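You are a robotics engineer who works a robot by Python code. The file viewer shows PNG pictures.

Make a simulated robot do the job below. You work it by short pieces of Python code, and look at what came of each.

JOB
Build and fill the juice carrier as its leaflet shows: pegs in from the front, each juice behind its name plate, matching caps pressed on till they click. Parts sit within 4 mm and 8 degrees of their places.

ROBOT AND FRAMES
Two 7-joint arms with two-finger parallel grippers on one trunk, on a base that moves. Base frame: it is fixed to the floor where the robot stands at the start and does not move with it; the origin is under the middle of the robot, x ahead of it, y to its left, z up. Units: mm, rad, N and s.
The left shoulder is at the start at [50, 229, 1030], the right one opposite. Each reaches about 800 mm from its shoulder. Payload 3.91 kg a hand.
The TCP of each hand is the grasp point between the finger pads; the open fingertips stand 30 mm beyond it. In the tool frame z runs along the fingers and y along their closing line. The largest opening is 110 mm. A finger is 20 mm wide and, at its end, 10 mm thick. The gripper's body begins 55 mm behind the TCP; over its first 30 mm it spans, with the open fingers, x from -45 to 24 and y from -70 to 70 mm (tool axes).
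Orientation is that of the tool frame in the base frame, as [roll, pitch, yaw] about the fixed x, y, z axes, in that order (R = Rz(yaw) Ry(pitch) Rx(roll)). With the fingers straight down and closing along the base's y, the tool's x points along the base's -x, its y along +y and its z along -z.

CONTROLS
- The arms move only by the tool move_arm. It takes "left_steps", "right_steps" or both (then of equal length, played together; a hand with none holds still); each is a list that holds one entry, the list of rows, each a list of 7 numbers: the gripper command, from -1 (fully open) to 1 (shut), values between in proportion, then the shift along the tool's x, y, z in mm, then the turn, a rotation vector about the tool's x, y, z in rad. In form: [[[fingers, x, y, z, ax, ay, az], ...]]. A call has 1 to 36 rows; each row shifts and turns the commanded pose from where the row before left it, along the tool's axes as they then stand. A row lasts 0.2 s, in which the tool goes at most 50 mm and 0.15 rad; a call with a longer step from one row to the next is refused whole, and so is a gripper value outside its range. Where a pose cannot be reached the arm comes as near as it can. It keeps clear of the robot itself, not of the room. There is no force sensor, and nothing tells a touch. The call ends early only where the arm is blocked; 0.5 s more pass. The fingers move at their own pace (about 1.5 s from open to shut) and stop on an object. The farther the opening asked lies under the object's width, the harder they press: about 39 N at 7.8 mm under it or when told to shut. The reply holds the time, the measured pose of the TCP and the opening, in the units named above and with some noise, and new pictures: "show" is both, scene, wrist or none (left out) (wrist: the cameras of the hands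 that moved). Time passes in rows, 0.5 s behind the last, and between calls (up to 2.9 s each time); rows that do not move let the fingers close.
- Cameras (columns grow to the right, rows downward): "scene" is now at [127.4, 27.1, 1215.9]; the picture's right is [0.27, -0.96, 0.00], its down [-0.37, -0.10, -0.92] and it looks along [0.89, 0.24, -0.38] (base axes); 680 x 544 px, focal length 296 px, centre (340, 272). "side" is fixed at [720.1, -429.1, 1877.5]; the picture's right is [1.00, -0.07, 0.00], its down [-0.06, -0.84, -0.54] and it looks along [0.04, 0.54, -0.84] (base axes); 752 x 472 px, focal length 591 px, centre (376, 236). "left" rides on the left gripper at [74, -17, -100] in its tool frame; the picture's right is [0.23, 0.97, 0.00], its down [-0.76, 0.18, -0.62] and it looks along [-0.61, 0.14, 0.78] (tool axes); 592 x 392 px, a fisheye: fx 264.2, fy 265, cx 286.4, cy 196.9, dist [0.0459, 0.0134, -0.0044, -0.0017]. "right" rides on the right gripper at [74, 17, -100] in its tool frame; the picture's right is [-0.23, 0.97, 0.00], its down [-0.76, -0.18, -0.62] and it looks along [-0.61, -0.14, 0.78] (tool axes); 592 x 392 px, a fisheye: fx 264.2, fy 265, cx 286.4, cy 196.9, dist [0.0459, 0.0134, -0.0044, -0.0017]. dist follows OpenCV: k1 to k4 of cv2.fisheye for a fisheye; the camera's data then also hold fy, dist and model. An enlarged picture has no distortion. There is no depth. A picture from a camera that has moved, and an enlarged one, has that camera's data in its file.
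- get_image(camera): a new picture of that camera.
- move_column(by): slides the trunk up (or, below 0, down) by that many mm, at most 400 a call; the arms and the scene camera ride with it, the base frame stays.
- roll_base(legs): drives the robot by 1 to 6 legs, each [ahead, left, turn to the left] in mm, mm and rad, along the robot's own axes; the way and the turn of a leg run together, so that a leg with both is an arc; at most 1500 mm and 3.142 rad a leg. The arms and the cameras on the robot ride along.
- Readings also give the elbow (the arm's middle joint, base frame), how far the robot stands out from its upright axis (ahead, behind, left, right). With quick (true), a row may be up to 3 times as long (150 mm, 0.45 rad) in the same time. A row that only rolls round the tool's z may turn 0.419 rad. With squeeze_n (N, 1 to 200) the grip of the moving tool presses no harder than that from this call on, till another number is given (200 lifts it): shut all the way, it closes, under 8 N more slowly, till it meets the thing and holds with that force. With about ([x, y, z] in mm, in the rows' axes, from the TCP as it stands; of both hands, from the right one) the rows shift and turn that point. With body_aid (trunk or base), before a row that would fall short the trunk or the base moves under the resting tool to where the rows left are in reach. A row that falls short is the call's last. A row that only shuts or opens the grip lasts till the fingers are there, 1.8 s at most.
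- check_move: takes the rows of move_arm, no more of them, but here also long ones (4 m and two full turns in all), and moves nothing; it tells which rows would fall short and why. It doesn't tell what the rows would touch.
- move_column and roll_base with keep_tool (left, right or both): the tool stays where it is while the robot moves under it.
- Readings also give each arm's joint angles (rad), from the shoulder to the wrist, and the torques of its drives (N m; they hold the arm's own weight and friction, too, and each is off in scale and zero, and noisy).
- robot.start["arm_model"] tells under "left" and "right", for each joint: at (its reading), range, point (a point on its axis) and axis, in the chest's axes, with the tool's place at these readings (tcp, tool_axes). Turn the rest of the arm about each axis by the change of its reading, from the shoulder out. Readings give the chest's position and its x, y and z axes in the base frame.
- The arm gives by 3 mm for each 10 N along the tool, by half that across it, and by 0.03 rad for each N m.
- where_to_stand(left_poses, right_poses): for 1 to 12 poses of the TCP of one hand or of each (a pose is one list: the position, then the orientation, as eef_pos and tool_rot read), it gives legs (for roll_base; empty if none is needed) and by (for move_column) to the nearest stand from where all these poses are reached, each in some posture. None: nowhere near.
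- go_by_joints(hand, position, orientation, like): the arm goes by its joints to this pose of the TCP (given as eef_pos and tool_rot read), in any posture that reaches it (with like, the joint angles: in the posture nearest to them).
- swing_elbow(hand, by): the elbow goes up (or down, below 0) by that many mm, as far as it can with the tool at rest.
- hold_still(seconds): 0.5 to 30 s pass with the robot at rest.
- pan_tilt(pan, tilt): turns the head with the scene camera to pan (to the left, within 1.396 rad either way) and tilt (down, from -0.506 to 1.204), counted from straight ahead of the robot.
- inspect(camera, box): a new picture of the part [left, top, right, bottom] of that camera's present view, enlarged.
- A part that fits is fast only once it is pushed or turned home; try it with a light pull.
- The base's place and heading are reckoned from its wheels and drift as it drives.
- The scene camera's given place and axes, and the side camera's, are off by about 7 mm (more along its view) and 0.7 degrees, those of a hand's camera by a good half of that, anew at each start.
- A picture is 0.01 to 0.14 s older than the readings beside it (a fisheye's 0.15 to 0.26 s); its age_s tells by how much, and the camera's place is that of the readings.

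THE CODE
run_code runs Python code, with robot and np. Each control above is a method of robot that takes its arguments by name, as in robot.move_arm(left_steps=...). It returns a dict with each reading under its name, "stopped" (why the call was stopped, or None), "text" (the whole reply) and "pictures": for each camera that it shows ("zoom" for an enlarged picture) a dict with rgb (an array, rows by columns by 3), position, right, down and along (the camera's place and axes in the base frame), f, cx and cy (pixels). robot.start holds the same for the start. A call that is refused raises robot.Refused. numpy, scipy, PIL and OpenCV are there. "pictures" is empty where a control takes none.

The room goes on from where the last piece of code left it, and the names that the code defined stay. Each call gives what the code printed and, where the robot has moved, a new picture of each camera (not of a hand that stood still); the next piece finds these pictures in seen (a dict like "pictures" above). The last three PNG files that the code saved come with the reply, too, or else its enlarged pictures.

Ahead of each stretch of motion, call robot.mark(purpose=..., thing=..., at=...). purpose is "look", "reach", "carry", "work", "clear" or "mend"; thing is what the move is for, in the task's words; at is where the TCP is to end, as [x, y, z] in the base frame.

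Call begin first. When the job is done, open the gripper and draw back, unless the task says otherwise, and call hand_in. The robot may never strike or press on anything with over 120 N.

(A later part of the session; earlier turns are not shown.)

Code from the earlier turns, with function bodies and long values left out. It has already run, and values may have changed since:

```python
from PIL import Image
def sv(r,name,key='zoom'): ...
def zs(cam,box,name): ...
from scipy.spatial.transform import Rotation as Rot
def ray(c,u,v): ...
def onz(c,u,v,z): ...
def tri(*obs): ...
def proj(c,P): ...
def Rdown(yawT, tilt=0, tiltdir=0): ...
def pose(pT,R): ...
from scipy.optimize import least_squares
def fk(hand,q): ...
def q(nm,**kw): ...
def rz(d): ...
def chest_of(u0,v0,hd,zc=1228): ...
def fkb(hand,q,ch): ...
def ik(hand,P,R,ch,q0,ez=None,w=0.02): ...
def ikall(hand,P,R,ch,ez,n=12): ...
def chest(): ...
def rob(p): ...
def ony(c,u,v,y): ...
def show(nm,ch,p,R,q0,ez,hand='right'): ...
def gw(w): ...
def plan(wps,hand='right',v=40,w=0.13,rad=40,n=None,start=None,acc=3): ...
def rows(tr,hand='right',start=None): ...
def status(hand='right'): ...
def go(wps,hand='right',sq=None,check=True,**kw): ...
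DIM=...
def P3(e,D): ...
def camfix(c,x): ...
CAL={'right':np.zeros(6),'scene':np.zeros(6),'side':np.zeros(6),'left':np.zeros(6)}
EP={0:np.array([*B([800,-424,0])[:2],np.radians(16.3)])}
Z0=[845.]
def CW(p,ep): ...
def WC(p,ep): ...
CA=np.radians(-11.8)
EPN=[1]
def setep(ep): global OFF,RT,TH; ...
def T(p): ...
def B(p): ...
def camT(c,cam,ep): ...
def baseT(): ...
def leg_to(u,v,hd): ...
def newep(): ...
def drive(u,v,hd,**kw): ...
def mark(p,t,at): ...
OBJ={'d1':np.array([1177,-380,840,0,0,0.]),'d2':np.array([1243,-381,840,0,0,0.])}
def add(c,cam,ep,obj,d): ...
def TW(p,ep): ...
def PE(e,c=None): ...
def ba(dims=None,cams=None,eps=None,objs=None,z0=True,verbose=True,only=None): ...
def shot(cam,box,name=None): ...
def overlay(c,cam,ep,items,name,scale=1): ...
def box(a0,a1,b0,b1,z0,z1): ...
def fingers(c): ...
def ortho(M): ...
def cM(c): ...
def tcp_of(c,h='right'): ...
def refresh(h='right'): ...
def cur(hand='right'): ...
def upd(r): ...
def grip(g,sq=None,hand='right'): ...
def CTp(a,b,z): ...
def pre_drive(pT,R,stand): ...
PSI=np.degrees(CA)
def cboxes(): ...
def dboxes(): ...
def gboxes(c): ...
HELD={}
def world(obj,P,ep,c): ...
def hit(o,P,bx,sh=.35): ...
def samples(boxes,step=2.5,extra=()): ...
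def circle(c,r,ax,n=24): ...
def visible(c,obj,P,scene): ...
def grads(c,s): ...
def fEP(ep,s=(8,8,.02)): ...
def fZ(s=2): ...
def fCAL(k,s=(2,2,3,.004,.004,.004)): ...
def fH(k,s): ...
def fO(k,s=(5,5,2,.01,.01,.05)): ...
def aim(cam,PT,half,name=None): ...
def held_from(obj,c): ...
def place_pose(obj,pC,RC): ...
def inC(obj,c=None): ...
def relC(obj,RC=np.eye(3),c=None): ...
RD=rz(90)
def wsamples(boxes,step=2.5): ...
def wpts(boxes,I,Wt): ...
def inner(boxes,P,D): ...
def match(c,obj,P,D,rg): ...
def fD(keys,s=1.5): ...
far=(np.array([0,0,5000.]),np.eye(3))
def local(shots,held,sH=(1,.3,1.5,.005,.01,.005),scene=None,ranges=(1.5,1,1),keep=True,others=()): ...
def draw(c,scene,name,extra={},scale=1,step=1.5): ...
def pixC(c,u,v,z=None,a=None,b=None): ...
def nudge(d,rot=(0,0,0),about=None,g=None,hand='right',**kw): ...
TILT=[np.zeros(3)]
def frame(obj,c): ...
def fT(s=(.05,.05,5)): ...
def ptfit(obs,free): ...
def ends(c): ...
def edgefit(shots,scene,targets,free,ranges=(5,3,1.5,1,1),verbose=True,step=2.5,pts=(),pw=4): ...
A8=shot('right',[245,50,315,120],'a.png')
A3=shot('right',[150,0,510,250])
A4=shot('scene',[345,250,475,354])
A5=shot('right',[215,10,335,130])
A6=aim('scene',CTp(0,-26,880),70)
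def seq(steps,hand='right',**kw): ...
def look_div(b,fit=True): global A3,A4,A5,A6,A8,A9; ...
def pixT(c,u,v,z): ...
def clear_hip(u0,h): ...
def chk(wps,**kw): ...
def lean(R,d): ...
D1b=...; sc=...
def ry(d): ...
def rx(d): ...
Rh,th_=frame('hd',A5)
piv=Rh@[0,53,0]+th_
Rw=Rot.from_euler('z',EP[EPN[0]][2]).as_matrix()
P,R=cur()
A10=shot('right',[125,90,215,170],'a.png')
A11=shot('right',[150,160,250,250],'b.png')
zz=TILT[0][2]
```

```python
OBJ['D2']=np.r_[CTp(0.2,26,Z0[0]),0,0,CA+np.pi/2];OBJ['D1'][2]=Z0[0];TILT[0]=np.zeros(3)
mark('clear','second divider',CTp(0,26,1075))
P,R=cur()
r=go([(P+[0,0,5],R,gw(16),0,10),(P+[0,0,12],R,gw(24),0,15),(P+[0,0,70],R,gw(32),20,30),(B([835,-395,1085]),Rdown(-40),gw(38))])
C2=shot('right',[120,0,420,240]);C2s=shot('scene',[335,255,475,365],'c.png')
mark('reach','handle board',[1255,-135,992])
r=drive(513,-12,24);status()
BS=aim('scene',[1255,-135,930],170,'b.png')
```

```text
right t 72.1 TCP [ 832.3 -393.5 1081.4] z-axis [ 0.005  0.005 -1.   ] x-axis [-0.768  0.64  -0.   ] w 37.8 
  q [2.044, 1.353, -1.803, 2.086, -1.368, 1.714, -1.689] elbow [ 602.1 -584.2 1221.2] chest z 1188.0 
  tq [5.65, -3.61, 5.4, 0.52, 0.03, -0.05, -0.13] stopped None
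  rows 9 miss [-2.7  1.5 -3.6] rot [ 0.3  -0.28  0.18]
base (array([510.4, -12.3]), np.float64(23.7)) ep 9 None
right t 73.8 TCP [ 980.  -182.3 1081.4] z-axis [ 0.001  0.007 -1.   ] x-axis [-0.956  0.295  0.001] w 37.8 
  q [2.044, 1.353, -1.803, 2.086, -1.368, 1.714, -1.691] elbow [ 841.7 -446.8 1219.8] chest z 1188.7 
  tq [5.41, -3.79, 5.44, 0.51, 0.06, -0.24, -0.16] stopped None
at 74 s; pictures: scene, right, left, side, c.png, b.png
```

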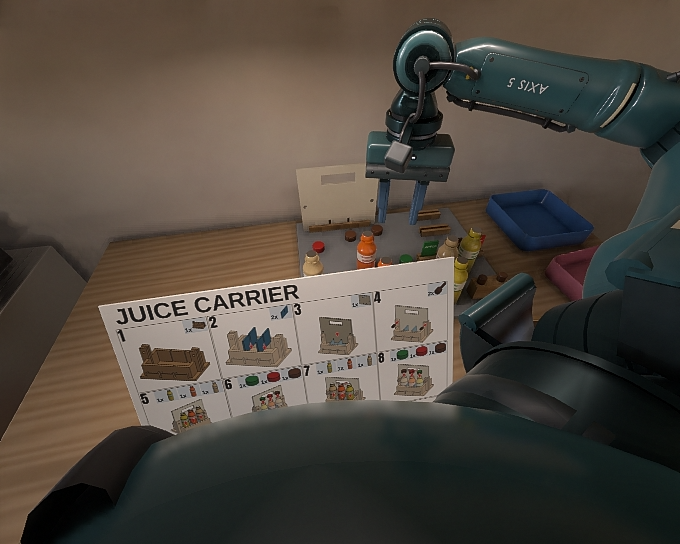

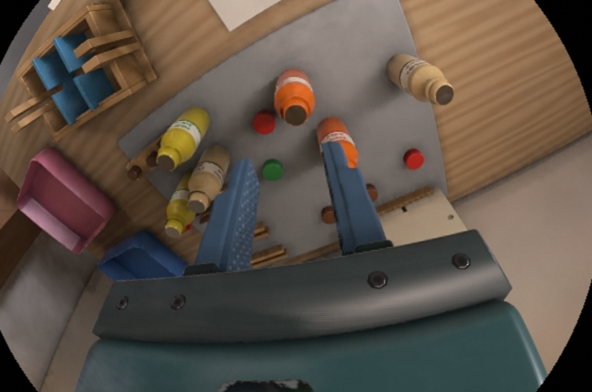

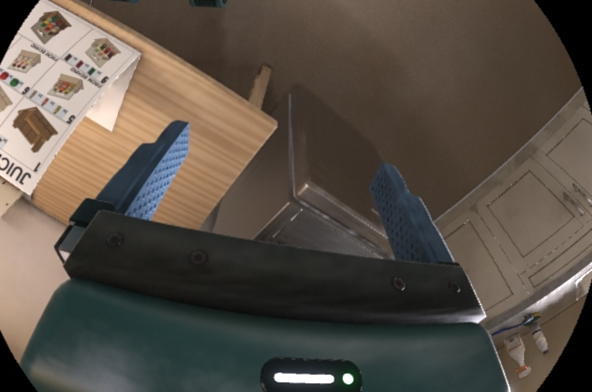

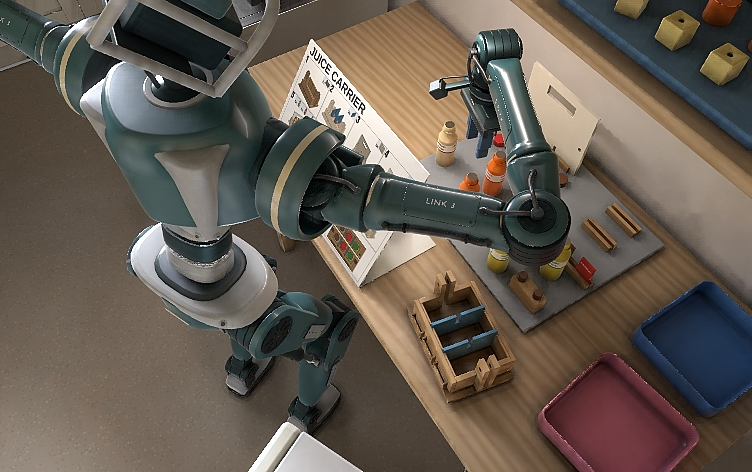

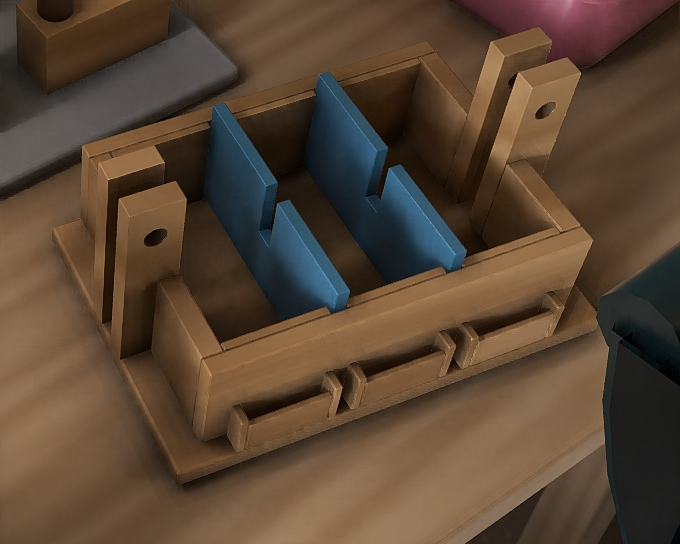

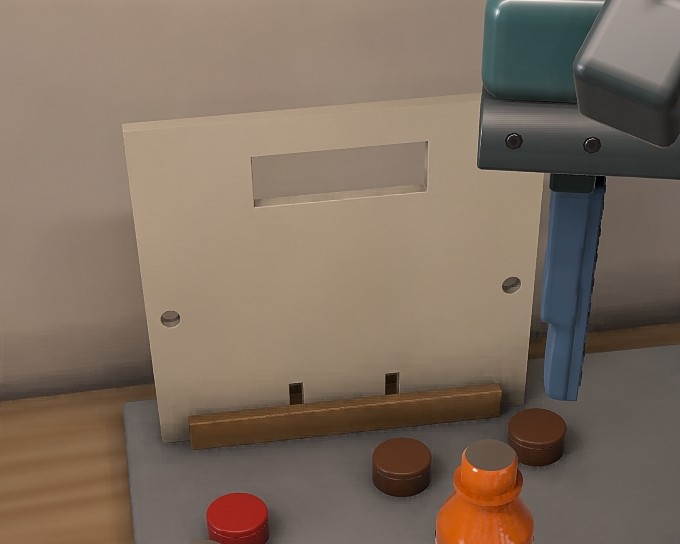

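```python
MV1=shot('right',[230,40,470,200]);MV2=shot('right',[110,80,300,250]);MVs=shot('scene',[285,195,505,320])
BH=shot('right',[340,160,490,260])
DIM.update(bW=99.,bH=178.,bt=4.,hw=43.,h0=138.,h1=163.,nb=26.,nw=3.7,nh=30.)
def bboxes():
    d=type('D',(),DIM);t=d.bt
    return [(-t,t,-d.bW,d.bW,d.h1,d.bH),(-t,t,-d.bW,-d.hw,d.h0,d.h1),(-t,t,d.hw,d.bW,d.h0,d.h1),(-t,t,-d.bW,d.bW,d.nh,d.h0),(-t,t,-d.bW,-d.nb-d.nw,0,d.nh),(-t,t,-d.nb+d.nw,d.nb-d.nw,0,d.nh),(-t,t,d.nb+d.nw,d.bW,0,d.nh)]
OBJ['bd']=np.array([1257,-135,832,0,0,-.02]);BS['scene']={'bd':bboxes}
SBD=shot('side',[505,50,615,185],'a.png');SBD['ep']=0;SBD['tcp']=far
def ptfit2(obs,free):
    x0=np.concatenate([np.atleast_1d(g()) for g,s,sg in free]).astype(float);sig=np.concatenate([np.atleast_1d(sg) for g,s,sg in free]).astype(float)
    def f(x):
        i=0
        for g,s,sg in free: n=len(np.atleast_1d(sg));s(x[i:i+n].copy());i+=n
        return np.concatenate([(proj(camfix(c,CAL[c['cam']]),world(o,np.array([PE(p) if isinstance(p,str) else p],float),c['ep'],c))[0]-uv)/1.5 for c,o,p,uv in obs]+[(x-x0)/sig])
    s=least_squares(f,x0,x_scale=sig);print('res px',np.round(f(s.x)[:2*len(obs)]*1.5,1));setep(EPN[0]);return s.x-x0
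bo=[(BS,'bd',p,uv) for p,uv in {'-bt,bW,bH':(124,133),'-bt,bW,0':(163,443),'-bt,-bW,0':(524,404),'-bt,hw,h1':(251,156),'-bt,-hw,h1':(429,141),'-bt,hw,h0':(254,207),'-bt,-hw,h0':(427,191),'-bt,bh,zh':(171,319),'-bt,-bh,zh':(512,286),'-bt,nb+nw,nh':(289,384),'-bt,nb-nw,nh':(303,382),'-bt,-nb+nw,nh':(386,374),'-bt,-nb-nw,nh':(399,372)}.items()]
ptfit2(bo,[fO('bd',(15,15,1,.003,.005,.03)),fD(['bW','bH','hw','h0','h1','nb','nw','nh'],10)]);print(OBJ['bd'],{k:round(DIM[k],1) for k in ['bW','bH','hw','h0','h1','nb','nw','nh']})
draw(BH,{'bd':bboxes},'b.png');draw(SBD,{'bd':bboxes},'a.png');Image.fromarray(MV1['rgb']).save('c.png')
```

```text
res px [-0.4  0.1 -0.3  0.1 -0.7  0.8  0.3  0.3  0.1 -0.3  0.5 -0.1  0.7  0.1  0.5 -0.2 -0.9 -0.5  0.2 -0.3 -0.2  0.3 -0.2 -0.3  0.3  0.3]
[1262.815 -137.596  832.16    -0.001   -0.      -0.029] {'bW': 100.1, 'bH': 179.0, 'hw': 42.4, 'h0': 135.9, 'h1': 162.1, 'nb': 26.1, 'nw': 3.7, 'nh': 30.5}
at 74 s; pictures: b.png, a.png, c.png
```

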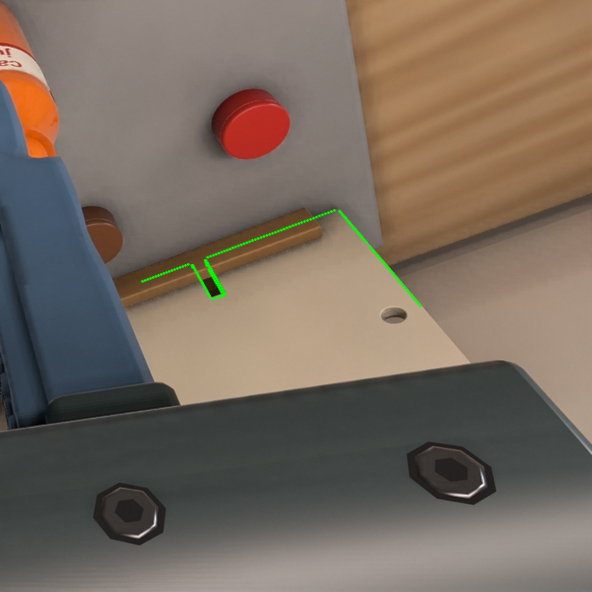

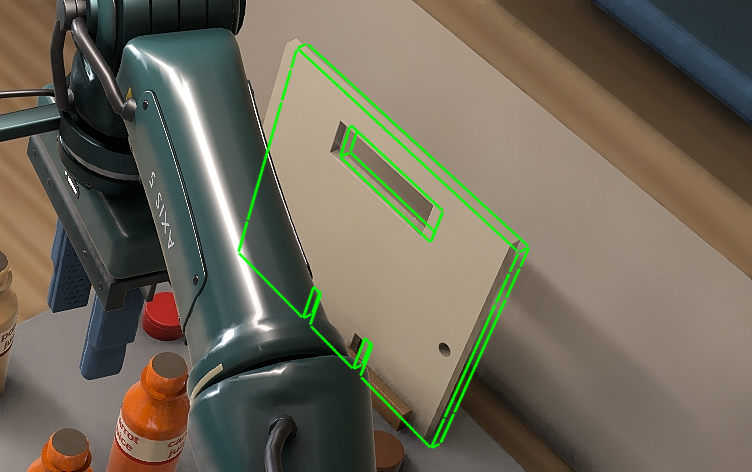

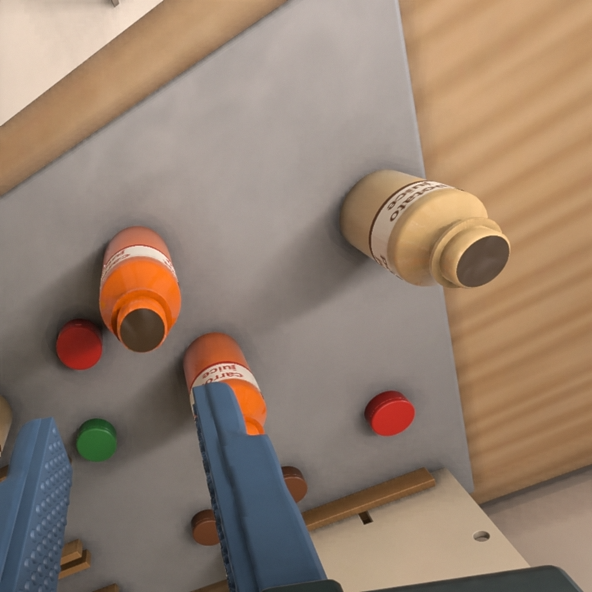

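```python
o=OBJ['bd'];Rg=lean(Rdown(-90+np.degrees(o[5])),3);pg=np.array([o[0]-7.5,o[1],o[2]+151])
print(chk([(B([1180,-150,1075]),lean(Rdown(-75),2),gw(40)),(B(pg+[-1,0,75]),Rg,gw(42)),(B(pg),Rg,None)]))
r=go([(B([1180,-150,1075]),lean(Rdown(-75),2),gw(40)),(B(pg+[-1,0,72]),Rg,gw(42))],v=35)
H5=shot('right',[190,0,410,260],'a.png');S6=aim('scene',[1260,-137,950],165,'b.png')
sb={'bd':bboxes}
print(edgefit([H5,S6],sb,['bd'],[fO('bd',(3,3,2,.003,.01,.02)),fCAL('scene',(1,1,1,.002,.002,.002)),fD(['bW','bH','hw','h0','h1','bt'],.7)],ranges=(4,2,1,1)),OBJ['bd'],{k:round(DIM[k],2) for k in ['bW','bH','hw','h0','h1','bt']})
draw(H5,sb,'c.png')
```

```text
every row is in reach
right t 77.3 TCP [1254.3 -135.8 1055.3] z-axis [ 0.05  -0.005 -0.999] x-axis [ 0.034  0.999 -0.003] w 42.1 
  q [1.728, 0.517, -1.819, 0.459, -1.381, 1.573, -1.192] elbow [ 956.7 -218.  1228.6] chest z 1187.4 
  tq [14.4, -1.37, 2.57, -0.56, 0.07, -0.09, -0.11] stopped None
  rows 13 miss [0.  1.8 0.1] rot [-0.25  0.13 -0.27]
   [('right', 'bd', 1106, 0.05), ('scene', 'bd', 1429, 0.12)]
[-0.394 -0.137  0.353 -0.002 -0.    -0.007  0.018  0.045 -0.212 -0.     0.     0.001  0.057  0.414 -0.016 -0.411 -0.409 -0.008] [1262.42  -137.733  832.514   -0.003   -0.      -0.037] {'bW': 100.13, 'bH': 179.41, 'hw': 42.36, 'h0': 135.5, 'h1': 161.72, 'bt': 3.99}
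at 77 s; pictures: scene, right, side, a.png, b.png, c.png
```

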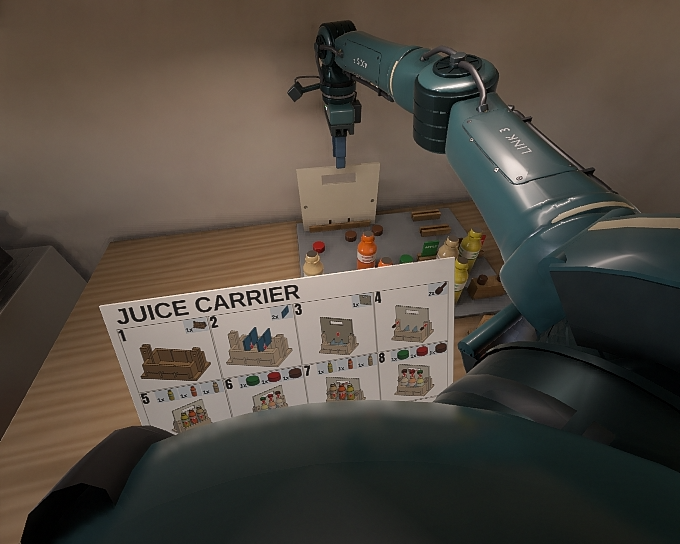

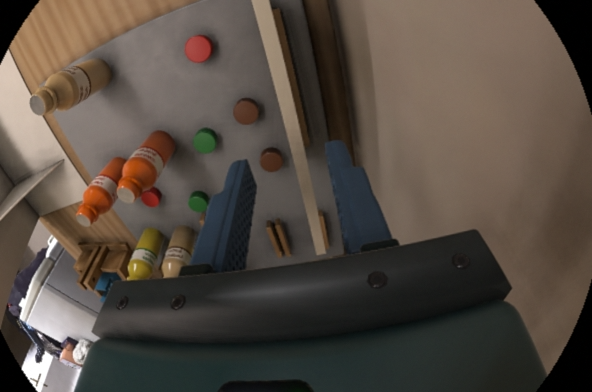

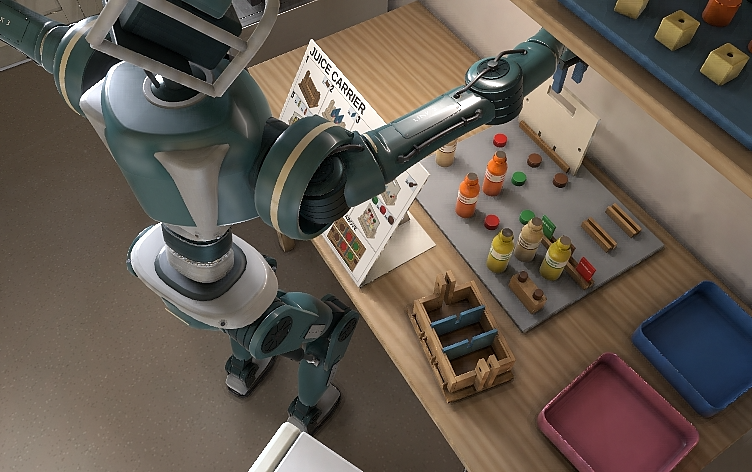

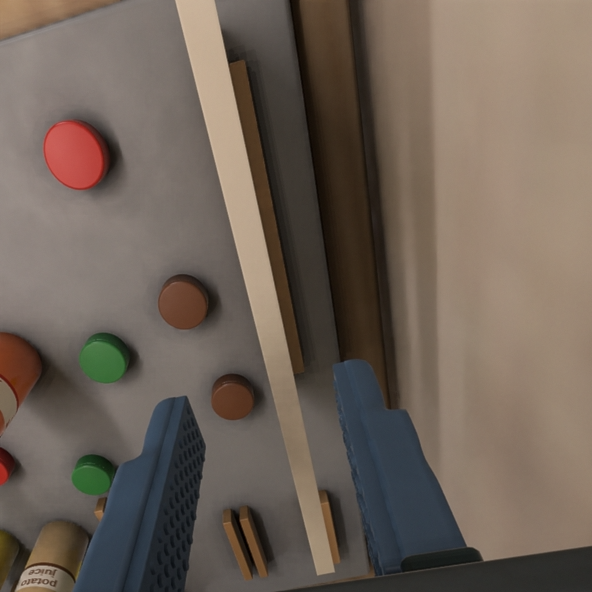

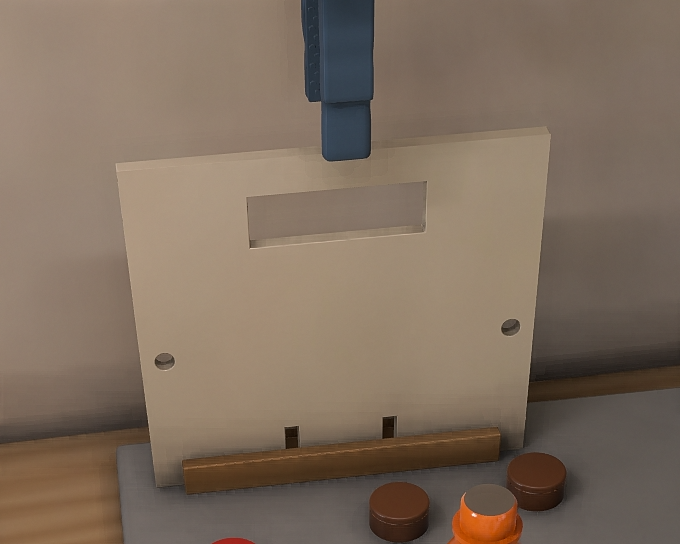

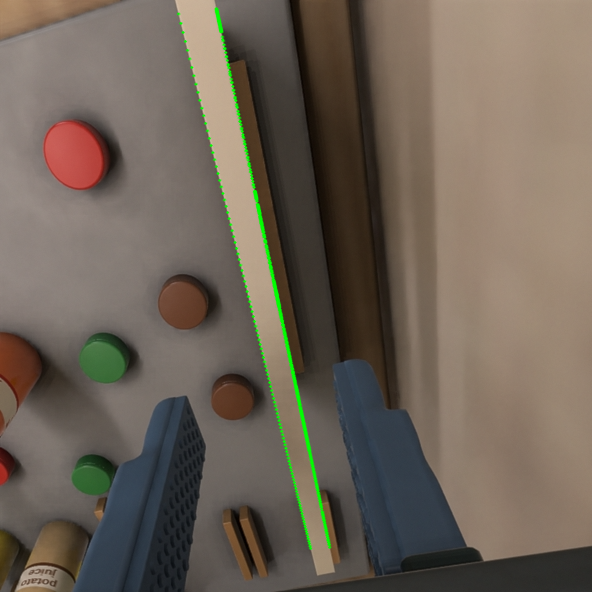

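```python
CV1=shot('right',[150,20,300,220]);CVs=aim('scene',[1170,-150,845],150)
o=OBJ['bd'];Rg=lean(Rdown(-90+np.degrees(o[5])),2.7);pg=np.array([o[0]-6.5,o[1],o[2]+151])
r=go([(B(pg+[0,0,40]),Rg,gw(40),10),(B(pg),Rg,gw(34))],v=20)
if r:
    r=grip(1,39)
    HELD['hb']=held_from('bd',dict(ep=EPN[0],tcp=cur()));print(HELD['hb']);HELD['hb'][1]=.15;HELD['hb'][3:]=[-2.2214,-2.2214,0]
    G3=shot('right',[190,0,410,260],'a.png');G3s=aim('scene',[1260,-137,950],165,'b.png')
```

```text
right t 79.2 TCP [1254.  -136.9  984.5] z-axis [ 0.05  -0.002 -0.999] x-axis [0.033 0.999 0.   ] w 34.2 
  q [1.607, 0.543, -1.808, 0.504, -1.382, 1.447, -1.171] elbow [ 955.8 -224.3 1190.5] chest z 1187.4 
  tq [14.77, -0.08, 2.66, -0.23, 0.04, -0.12, -0.12] stopped None
  rows 6 miss [-1.9  0.8  1. ] rot [-0.1  -0.16  0.21]
right t 79.9 TCP [1254.1 -137.   984.6] z-axis [ 0.05  -0.002 -0.999] x-axis [0.032 0.999 0.   ] w 7.7 
  q [1.607, 0.543, -1.808, 0.504, -1.382, 1.447, -1.173] elbow [ 955.5 -225.2 1192.3] chest z 1187.4 
  tq [14.4, -0.64, 2.78, -0.18, 0.06, -0.1, -0.11] stopped None
[ -0.444   0.678 152.284  -2.192  -2.203  -0.058]
at 80 s; pictures: scene, right, side, a.png, b.png
```

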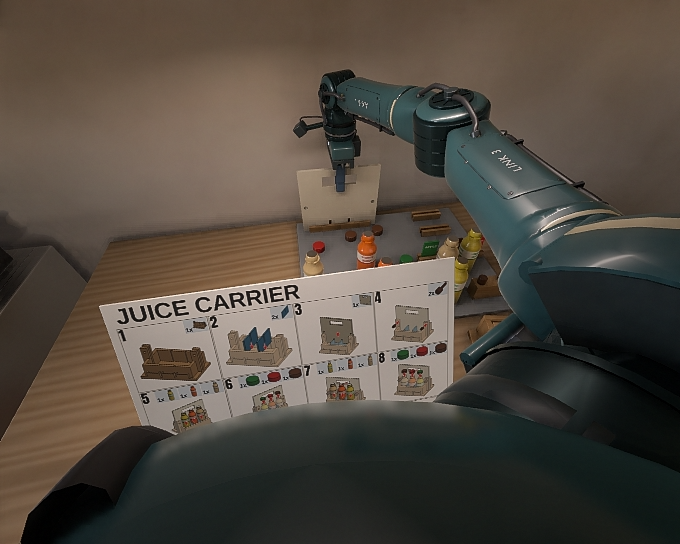

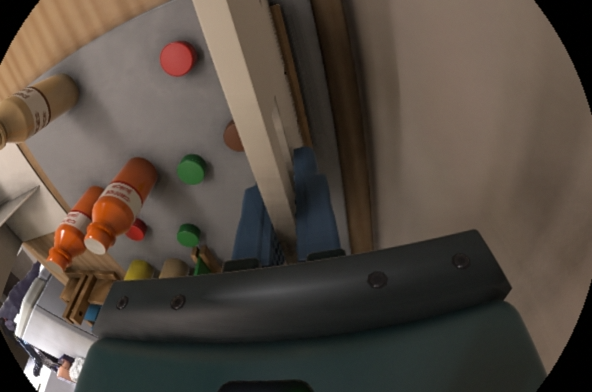

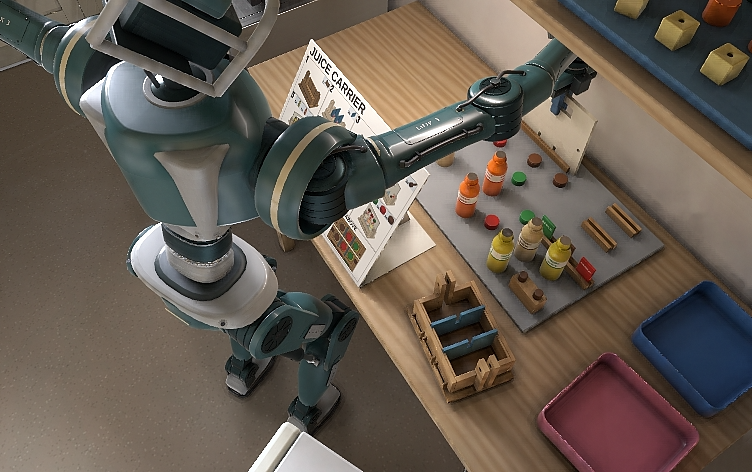

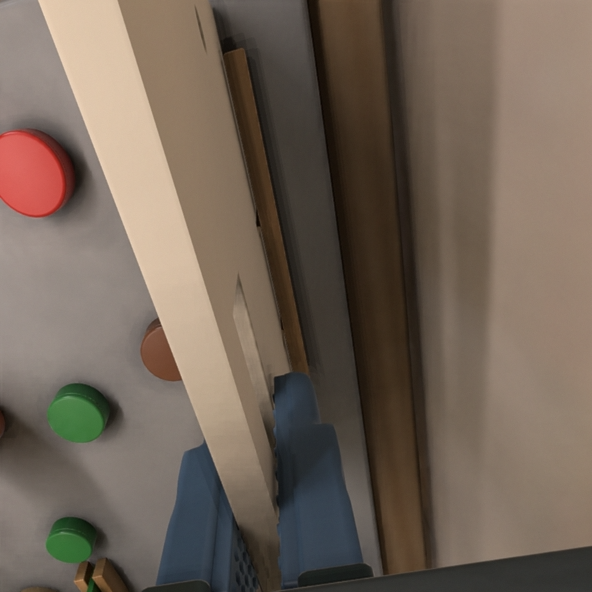

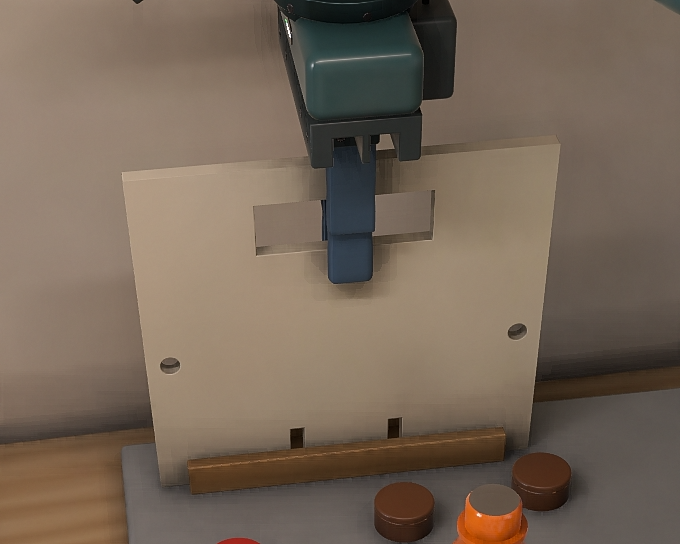

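```python
mark('carry','handle board',CTp(0,0,982))
r=upd(robot.move_column(by=55));status()
G3=shot('right',[190,0,410,260]);G3s=aim('scene',[1258,-137,985],165,'b.png');sh={'hb':bboxes}
print(edgefit([G3,G3s],sh,['hb'],[fH('hb',(2,.5,2,.01,.01,.01)),fCAL('scene',(1,1,1,.002,.002,.002))],ranges=(3,2,1,1)),HELD['hb']);draw(G3,sh,'a.png')
CST=(462,-58,0)
Pn,Rn=pre_drive(CTp(0,-55,1122),Rdown(PSI-90),CST);print(T(Pn))
r=go([(B([1215,-150,1128]),lean(Rdown(-90),1.5),None,45,30),(Pn,Rn,None)],v=35)
if r:
    r=drive(*CST);status()
```

```text
right t 81.2 TCP [1254.2 -136.8 1037.6] z-axis [ 0.048 -0.001 -0.999] x-axis [0.035 0.999 0.   ] w 7.7 
  q [1.625, 0.543, -1.871, 0.506, -1.328, 1.435, -1.175] elbow [ 958.4 -225.9 1248.3] chest z 1241.8 
  tq [15.9, -0.2, 3.14, -0.37, -0.03, -0.08, -0.12] stopped None
   [('right', 'hb', 495, 0.16), ('scene', 'hb', 1295, 0.07)]
[-0.902  0.438 -0.702 -0.004  0.001 -0.002  0.164  0.001  0.152  0.    -0.    -0.   ] [ -1.346   0.588 151.582  -2.225  -2.22   -0.002]
[ 977.3 -254.9 1122. ]
right t 84.2 TCP [ 976.5 -255.6 1122.2] z-axis [ 0.     0.007 -1.   ] x-axis [-0.204  0.979  0.007] w 7.7 
  q [2.065, 1.58, -1.815, 2.091, -1.445, 1.784, -0.836] elbow [ 790.3 -482.4 1245.9] chest z 1242.4 
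  tq [3.72, -5.41, 5.44, 0.19, 0.0, -0.23, -0.15] stopped None
  rows 13 miss [-0.8 -0.7  0.2] rot [ 0.4  -0.01 -0.13]
base (array([462.3, -62. ]), np.float64(0.33)) ep 10 None
right t 86.0 TCP [ 796.2 -468.2 1122.5] z-axis [ 0.002  0.005 -1.   ] x-axis [0.202 0.979 0.006] w 7.7 
  q [2.063, 1.578, -1.815, 2.089, -1.445, 1.78, -0.836] elbow [ 530.1 -600.9 1246.9] chest z 1242.3 
  tq [3.89, -5.16, 5.51, 0.32, 0.01, -0.17, -0.16] stopped None
at 86 s; pictures: scene, right, left, side, b.png, a.png
```

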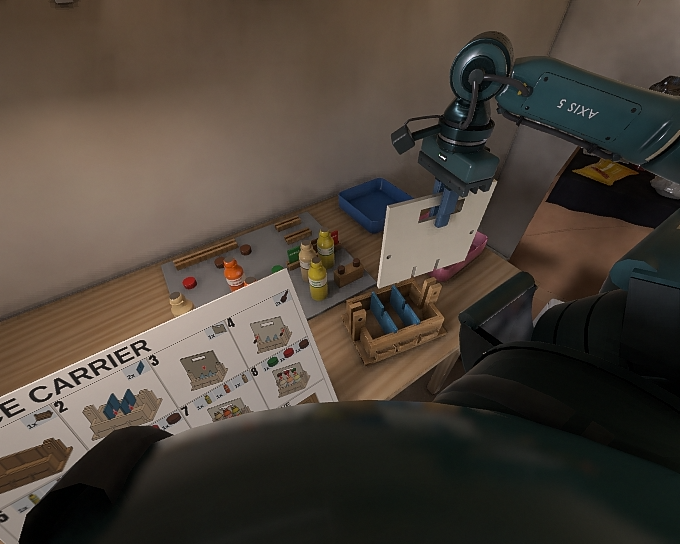

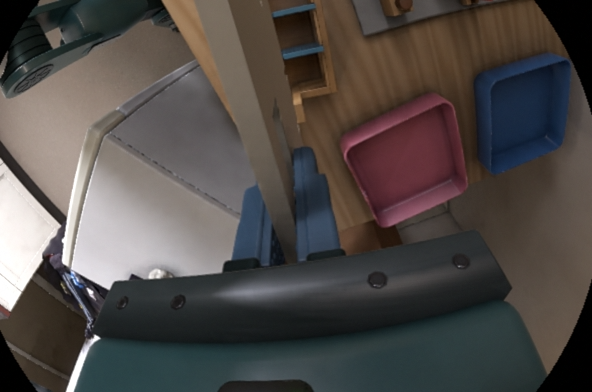

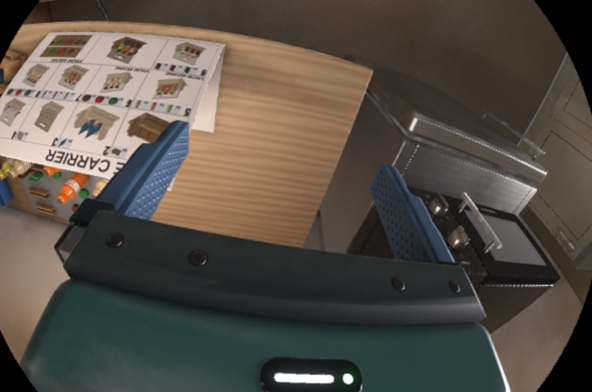

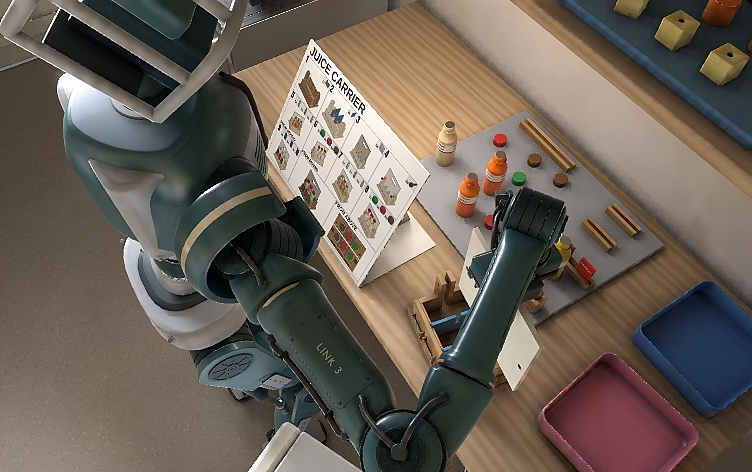

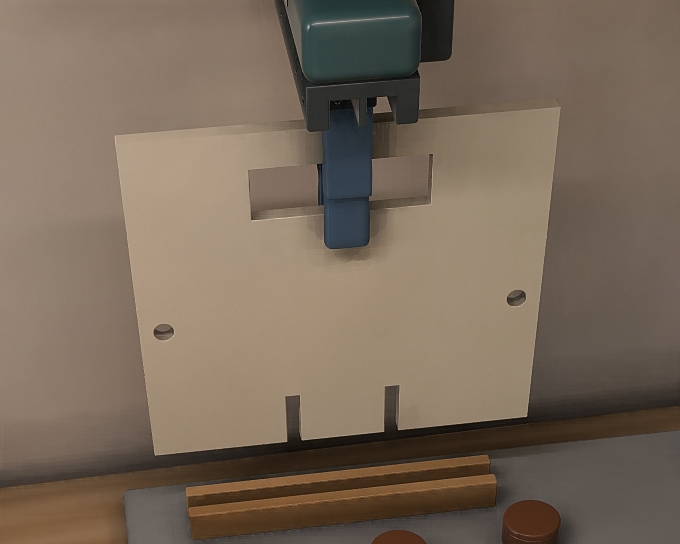

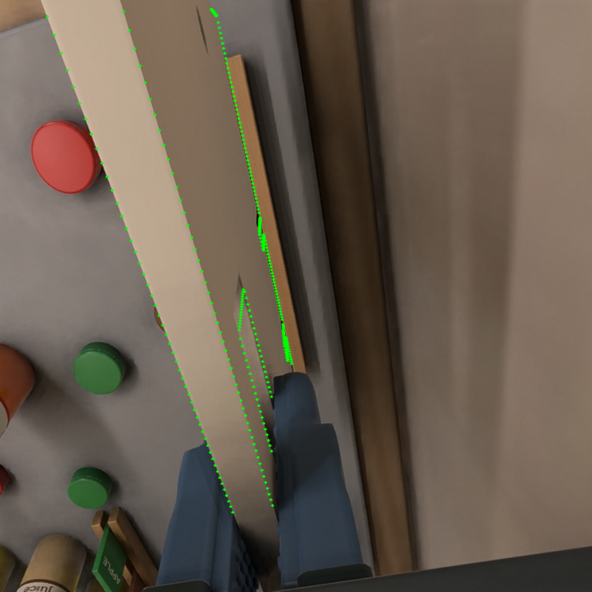

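```python
sc={'C':cboxes,'hb':bboxes,'D1':D1b,'D2':D1b}
A1=shot('right',[230,0,400,170]);A2=shot('scene',[325,175,545,375]);A2b=aim('scene',CTp(0,0,870),125)
print(edgefit([A1,A2b],sc,['C'],[fEP(EPN[0],(10,10,.03))],ranges=(10,7,4,2)))
print(edgefit([A1,A2,A2b],sc,['C','hb','D1','D2'],[fEP(EPN[0],(3,3,.01)),fZ(1.),fCAL('scene',(1,1,1,.002,.002,.002)),fH('hb',(1,.3,1,.003,.003,.003))],ranges=(2,1,1)),HELD['hb'],Z0)
relC('hb')
P,R=place_pose('hb',[0,0,106],np.eye(3))
r=go([(P+[0,0,18],R,None,15,25),(P,R,None,0,10)])
def look_b(fit=True):
    global A1,A2,A3,A4,A5,A6
    A1=shot('right',[220,0,400,180]);A2=shot('scene',[320,180,530,375]);A3=aim('scene',CTp(0,0,885),125)
    A4=aim('scene',CTp(0,88,925),32);A5=aim('scene',CTp(0,-88,925),32);A6=shot('right',[235,0,315,60])
    if fit:
        d=edgefit([A1,A2,A3,A4,A5,A6],sc,['C','hb','D1','D2'],[fEP(EPN[0],(3,3,.01)),fT((.004,.004,1.5)),fCAL('scene',(1,1,1,.002,.002,.002)),fH('hb',(.5,.3,.5,.002,.002,.002))],ranges=(3,2,1,1));print(d,HELD['hb'],TILT[0])
        Rc_,tc_=frame('C',A1);Rh,th_=frame('hb',A1);print('ends',[np.round(Rc_.T@(Rh@e+th_-tc_),2) for e in [(0,100,0),(0,0,0),(0,-100,0)]],'rot',np.degrees(Rot.from_matrix(Rc_.T@Rh).as_rotvec()))
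look_b();draw(A1,sc,'a.png');draw(A3,sc,'b.png');Image.fromarray(A6['rgb']).save('c.png')
```

```text
[('right', 'C', 311, 0.73), ('scene', 'C', 1386, 0.28)]
[-0.408  0.008  0.001]
   [('right', 'C', 324, 0.25), ('right', 'hb', 383, 0.17), ('right', 'D1', 105, 0.25), ('right', 'D2', 157, 0.42), ('scene', 'C', 1422, 0.34), ('scene', 'hb', 754, 0.15), ('scene', 'D1', 320, 0.47), ('scene', 'D2', 318, 0.2), ('scene', 'C', 1364, 0.18), ('scene', 'hb', 170, 0.06), ('scene', 'D1', 321, 0.34), ('scene', 'D2', 318, 0.2)]
[ 0.275  1.361  0.002 -0.104 -0.145 -0.034  0.706 -0.    -0.002 -0.002  1.645 -0.486 -0.268  0.004  0.    -0.   ] [  0.298   0.102 151.314  -2.221  -2.22   -0.002] [830.1988792947074]
hb in carrier [  4.2  -54.63 140.97] rot deg [0.32 0.07 0.01]
right t 87.7 TCP [ 802.9 -413.9 1087.7] z-axis [ 0.002  0.004 -1.   ] x-axis [0.205 0.979 0.004] w 7.7 
  q [1.958, 1.463, -1.85, 2.178, -1.475, 1.628, -0.649] elbow [ 563.4 -597.5 1258. ] chest z 1242.3 
  tq [4.99, -4.0, 5.65, 0.6, 0.03, -0.14, -0.08] stopped None
  rows 7 miss [0.3 0.3 0.2] rot [ 0.26  0.01 -0.02]
   [('right', 'C', 567, 0.3), ('right', 'hb', 430, 0.09), ('right', 'D1', 108, 0.23), ('right', 'D2', 147, 0.29), ('scene', 'C', 1218, 0.39), ('scene', 'hb', 1111, 0.15), ('scene', 'D1', 257, 0.36), ('scene', 'D2', 254, 0.32), ('scene', 'C', 1117, 0.17), ('scene', 'hb', 642, 0.11), ('scene', 'D1', 257, 0.28), ('scene', 'D2', 250, 0.26), ('scene', 'C', 199, 0.1), ('scene', 'hb', 146, 0.15), ('scene', 'D2', 7, 0.47), ('scene', 'C', 132, 0.16), ('scene', 'hb', 101, 0.15), ('right', 'C', 167, 0.47), ('right', 'hb', 69, 0.04), ('right', 'D2', 72, 0.14)]
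[-1.518  0.859 -0.    -0.001 -0.     0.769 -0.509  0.077 -1.113 -0.001 -0.     0.     1.788 -0.229  1.626 -0.     0.001 -0.   ] [  2.087  -0.126 152.94   -2.222  -2.219  -0.002] [-0.001 -0.     0.769]
ends [array([  1.05, 101.49, 104.3 ]), array([  1.08,   1.49, 103.77]), array([  1.11, -98.51, 103.24])] rot [0.304 0.064 0.017]
at 88 s; pictures: scene, right, side, a.png, b.png, c.png
```

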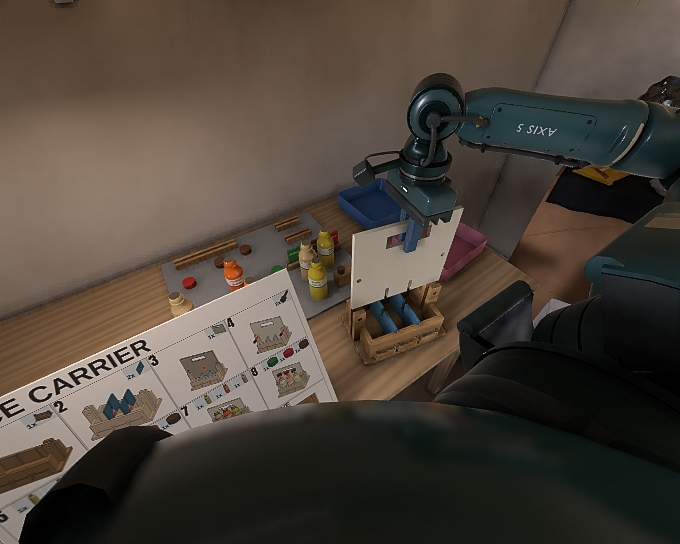

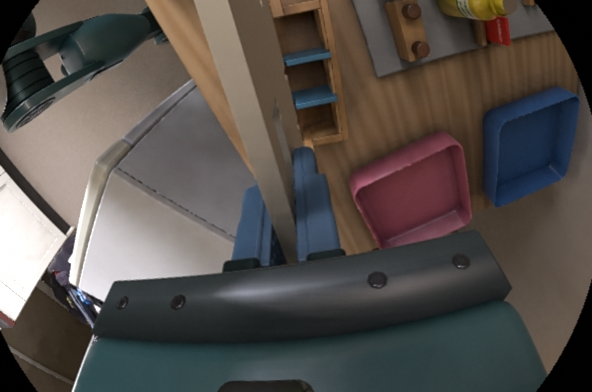

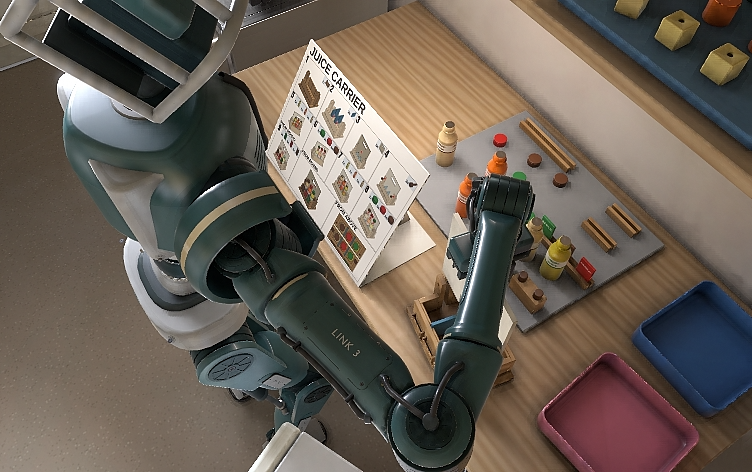

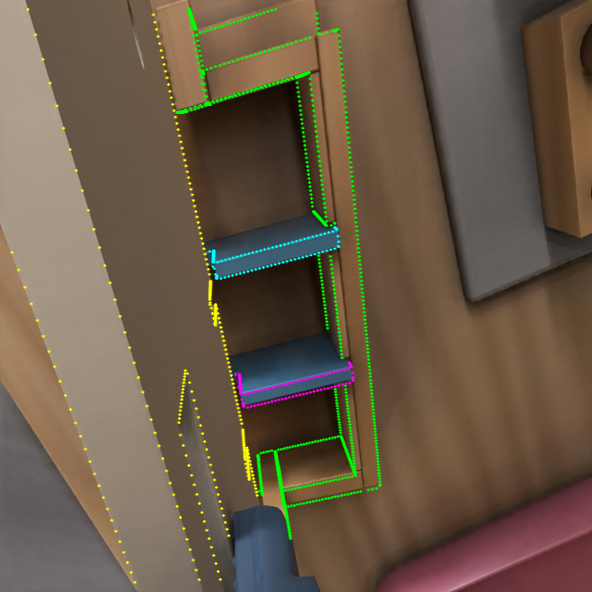

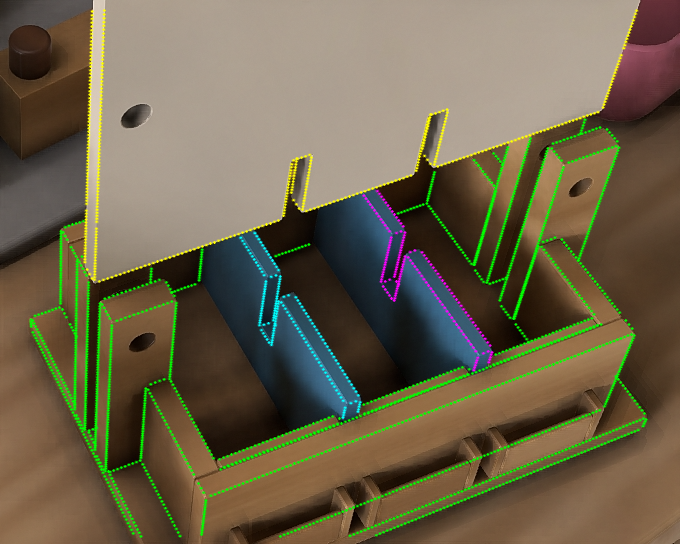

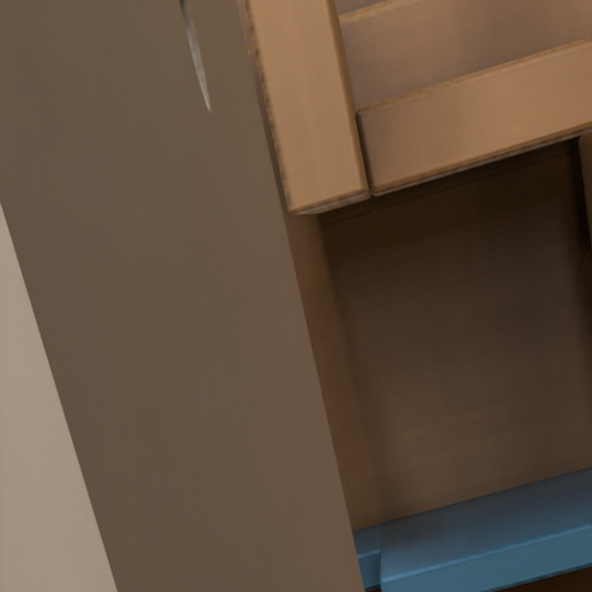

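```python
B1=shot('right',[260,0,345,85],'a.png');B2=shot('right',[268,70,353,155],'b.png')
Image.fromarray(np.concatenate([A4['rgb'][:,100:600],A5['rgb'][:,100:600]],1)).save('c.png')
print(B1['f'],B2['f'])
```

```text
1307.8 1630.1
at 88 s; pictures: a.png, b.png, c.png
```

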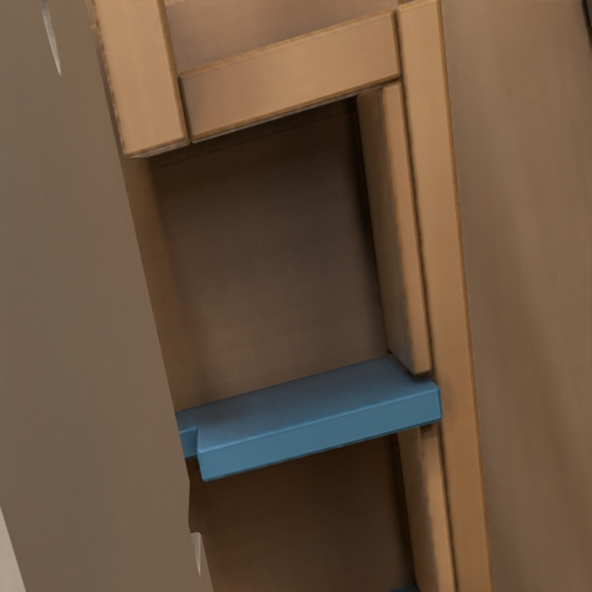

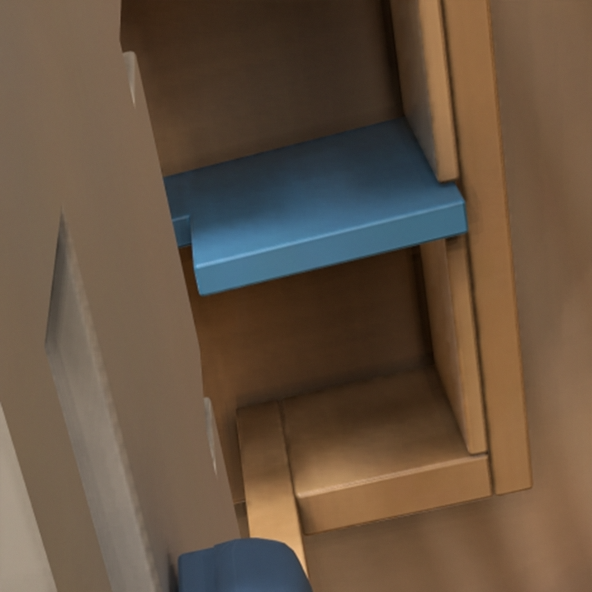

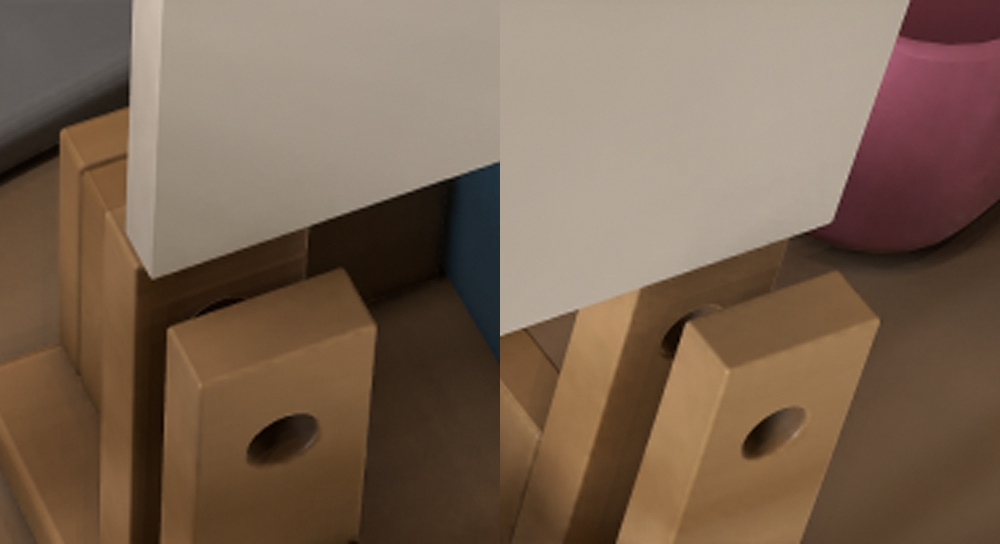

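```python
def O(c,obj,d,off=(0,0)): return [(c,obj,p,np.array(uv)+off) for p,uv in d.items()]
ob=O(B1,'C',{'s,Wp0,Hp':(122,158),'sp,Wp0,Hp':(189,141),'Abi,Wi,Hw':(400,79),'sp,Wi,Hw':(191,142),'Abi,Wo,Hw':(396,10)})+O(B1,'hb',{'bt,nb+nw,0':(190,482),'bt,nb-nw,0':(200,533)})
ob+=O(B2,'hb',{'bt,nb-nw,0':(134,52),'bt,-nb+nw,0':(200,350),'bt,-nb-nw,0':(209,397),'bt,hw,h0':(62,207)})+O(B2,'C',{'s,-Wp0,0':(237,408),'Ab,-Wo,Hw':(533,489),'Abi,-Wi,Hw':(488,454),'sp,-Wi,Hw':(297,496),'sp,-Wo,Hw':(304,534)})
ob+=O(A4,'hb',{'-bt,bW,0':(153,279),'bt,bW,0':(126,237)},(100,0))+O(A4,'C',{'-s,Wp1,Hp':(167,329),'-sp,Wp1,Hp':(202,387),'-s,Wp0,Hp':(344,267),'-sp,Wp0,Hp':(378,323),'sp,Wp1,Hp':(105,211),'s,Wp1,Hp':(135,266),'-sp,bh,zh':(283,439)},(100,0))
ob+=O(A5,'hb',{'-bt,-bW,0':(833,222)},(-400,0))+O(A5,'C',{'-s,-Wp0,Hp':(687,322),'-sp,-Wp0,Hp':(728,369),'-s,-Wp1,Hp':(837,270),'-sp,-Wp1,Hp':(880,318),'-sp,-bh,zh':(773,432)},(-400,0))
ob+=O(A3,'hb',{'-bt,bh,zh':(136,116)})+O(A3,'C',{'-Af,Wo,Hw':(205,497),'-Af,-Wo,Hw':(633,334),'-Df,-Wb,0':(646,417)})
def endsb(c):
    Rc_,tc_=frame('C',c);Rh,th_=frame('hb',c);print('ends',[np.round(Rc_.T@(Rh@e+th_-tc_),2) for e in [(0,100,0),(0,0,0),(0,-100,0)]],'rot',np.degrees(Rot.from_matrix(Rc_.T@Rh).as_rotvec()))
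print(ptfit2(ob,[fEP(EPN[0],(3,3,.01)),fT((.004,.004,1.5)),fCAL('scene',(1,1,1,.002,.002,.002)),fH('hb',(1,.2,1,.002,.002,.002))]));endsb(B1);print(HELD['hb'])
print('board edge',[pixC(B1,*p,z=104+TILT[0][2]) for p in [(88,20),(115,150),(175,412)]],[pixC(B2,*p,z=104+TILT[0][2]) for p in [(166,200),(237,520)]])
print('post edge',[pixC(B1,*p,z=96+TILT[0][2]) for p in [(94,20),(121,150)]],[pixC(B2,*p,z=96+TILT[0][2]) for p in [(245,505),(250,538)]])
draw(B1,sc,'a.png');draw(B2,sc,'b.png')
```

```text
res px [ 3.7  3.2 -3.1  2.2  2.8 -3.4 -3.  -1.9 -0.1  0.6  0.1  3.5 -0.2 -2.4 -0.1 -3.1 -0.8  0.3 -0.4 -3.4  0.1 -0.9 -0.1 -0.6  0.4 -0.   2.2  3.2 -1.4
  2.4 -1.1  3.   1.3  2.4  1.6 -4.5  0.1 -3.  -2.2 -0.6 -1.8 -1.3 -1.6  1.8 -0.4 -0.3  1.   2.6  3.4  1.7  2.1 -0.3 -1.6 -2.4  0.1  2.3 -0.9 -2.3
 -0.1  0.4 -2.7  3.1  1.8 -0.4  0.9  0.9  1.7 -0.4  0.2  1.2]
[ 0.522  0.252 -0.     0.005  0.002 -1.619  0.769 -0.387  1.285 -0.    -0.001  0.002 -0.364  0.03   0.673 -0.001  0.001  0.001]
ends [array([  0.22, 101.57, 104.77]), array([  0.37,   1.57, 104.71]), array([  0.51, -98.43, 104.65])] rot [ 0.034 -0.046  0.081]
[  1.722  -0.096 153.613  -2.222  -2.218  -0.001]
board edge [array([  4.17,  92.93, 103.15]), array([  4.02,  77.78, 103.15]), array([  4.57,  42.09, 103.15])] [array([  4.39,   2.13, 103.15]), array([  4.74, -51.77, 103.15])]
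post edge [array([ 4.61, 93.3 , 95.15]), array([ 4.5 , 77.65, 95.15])] [array([  6.23, -53.31,  95.15]), array([  5.9 , -59.73,  95.15])]
at 88 s; pictures: a.png, b.png
```

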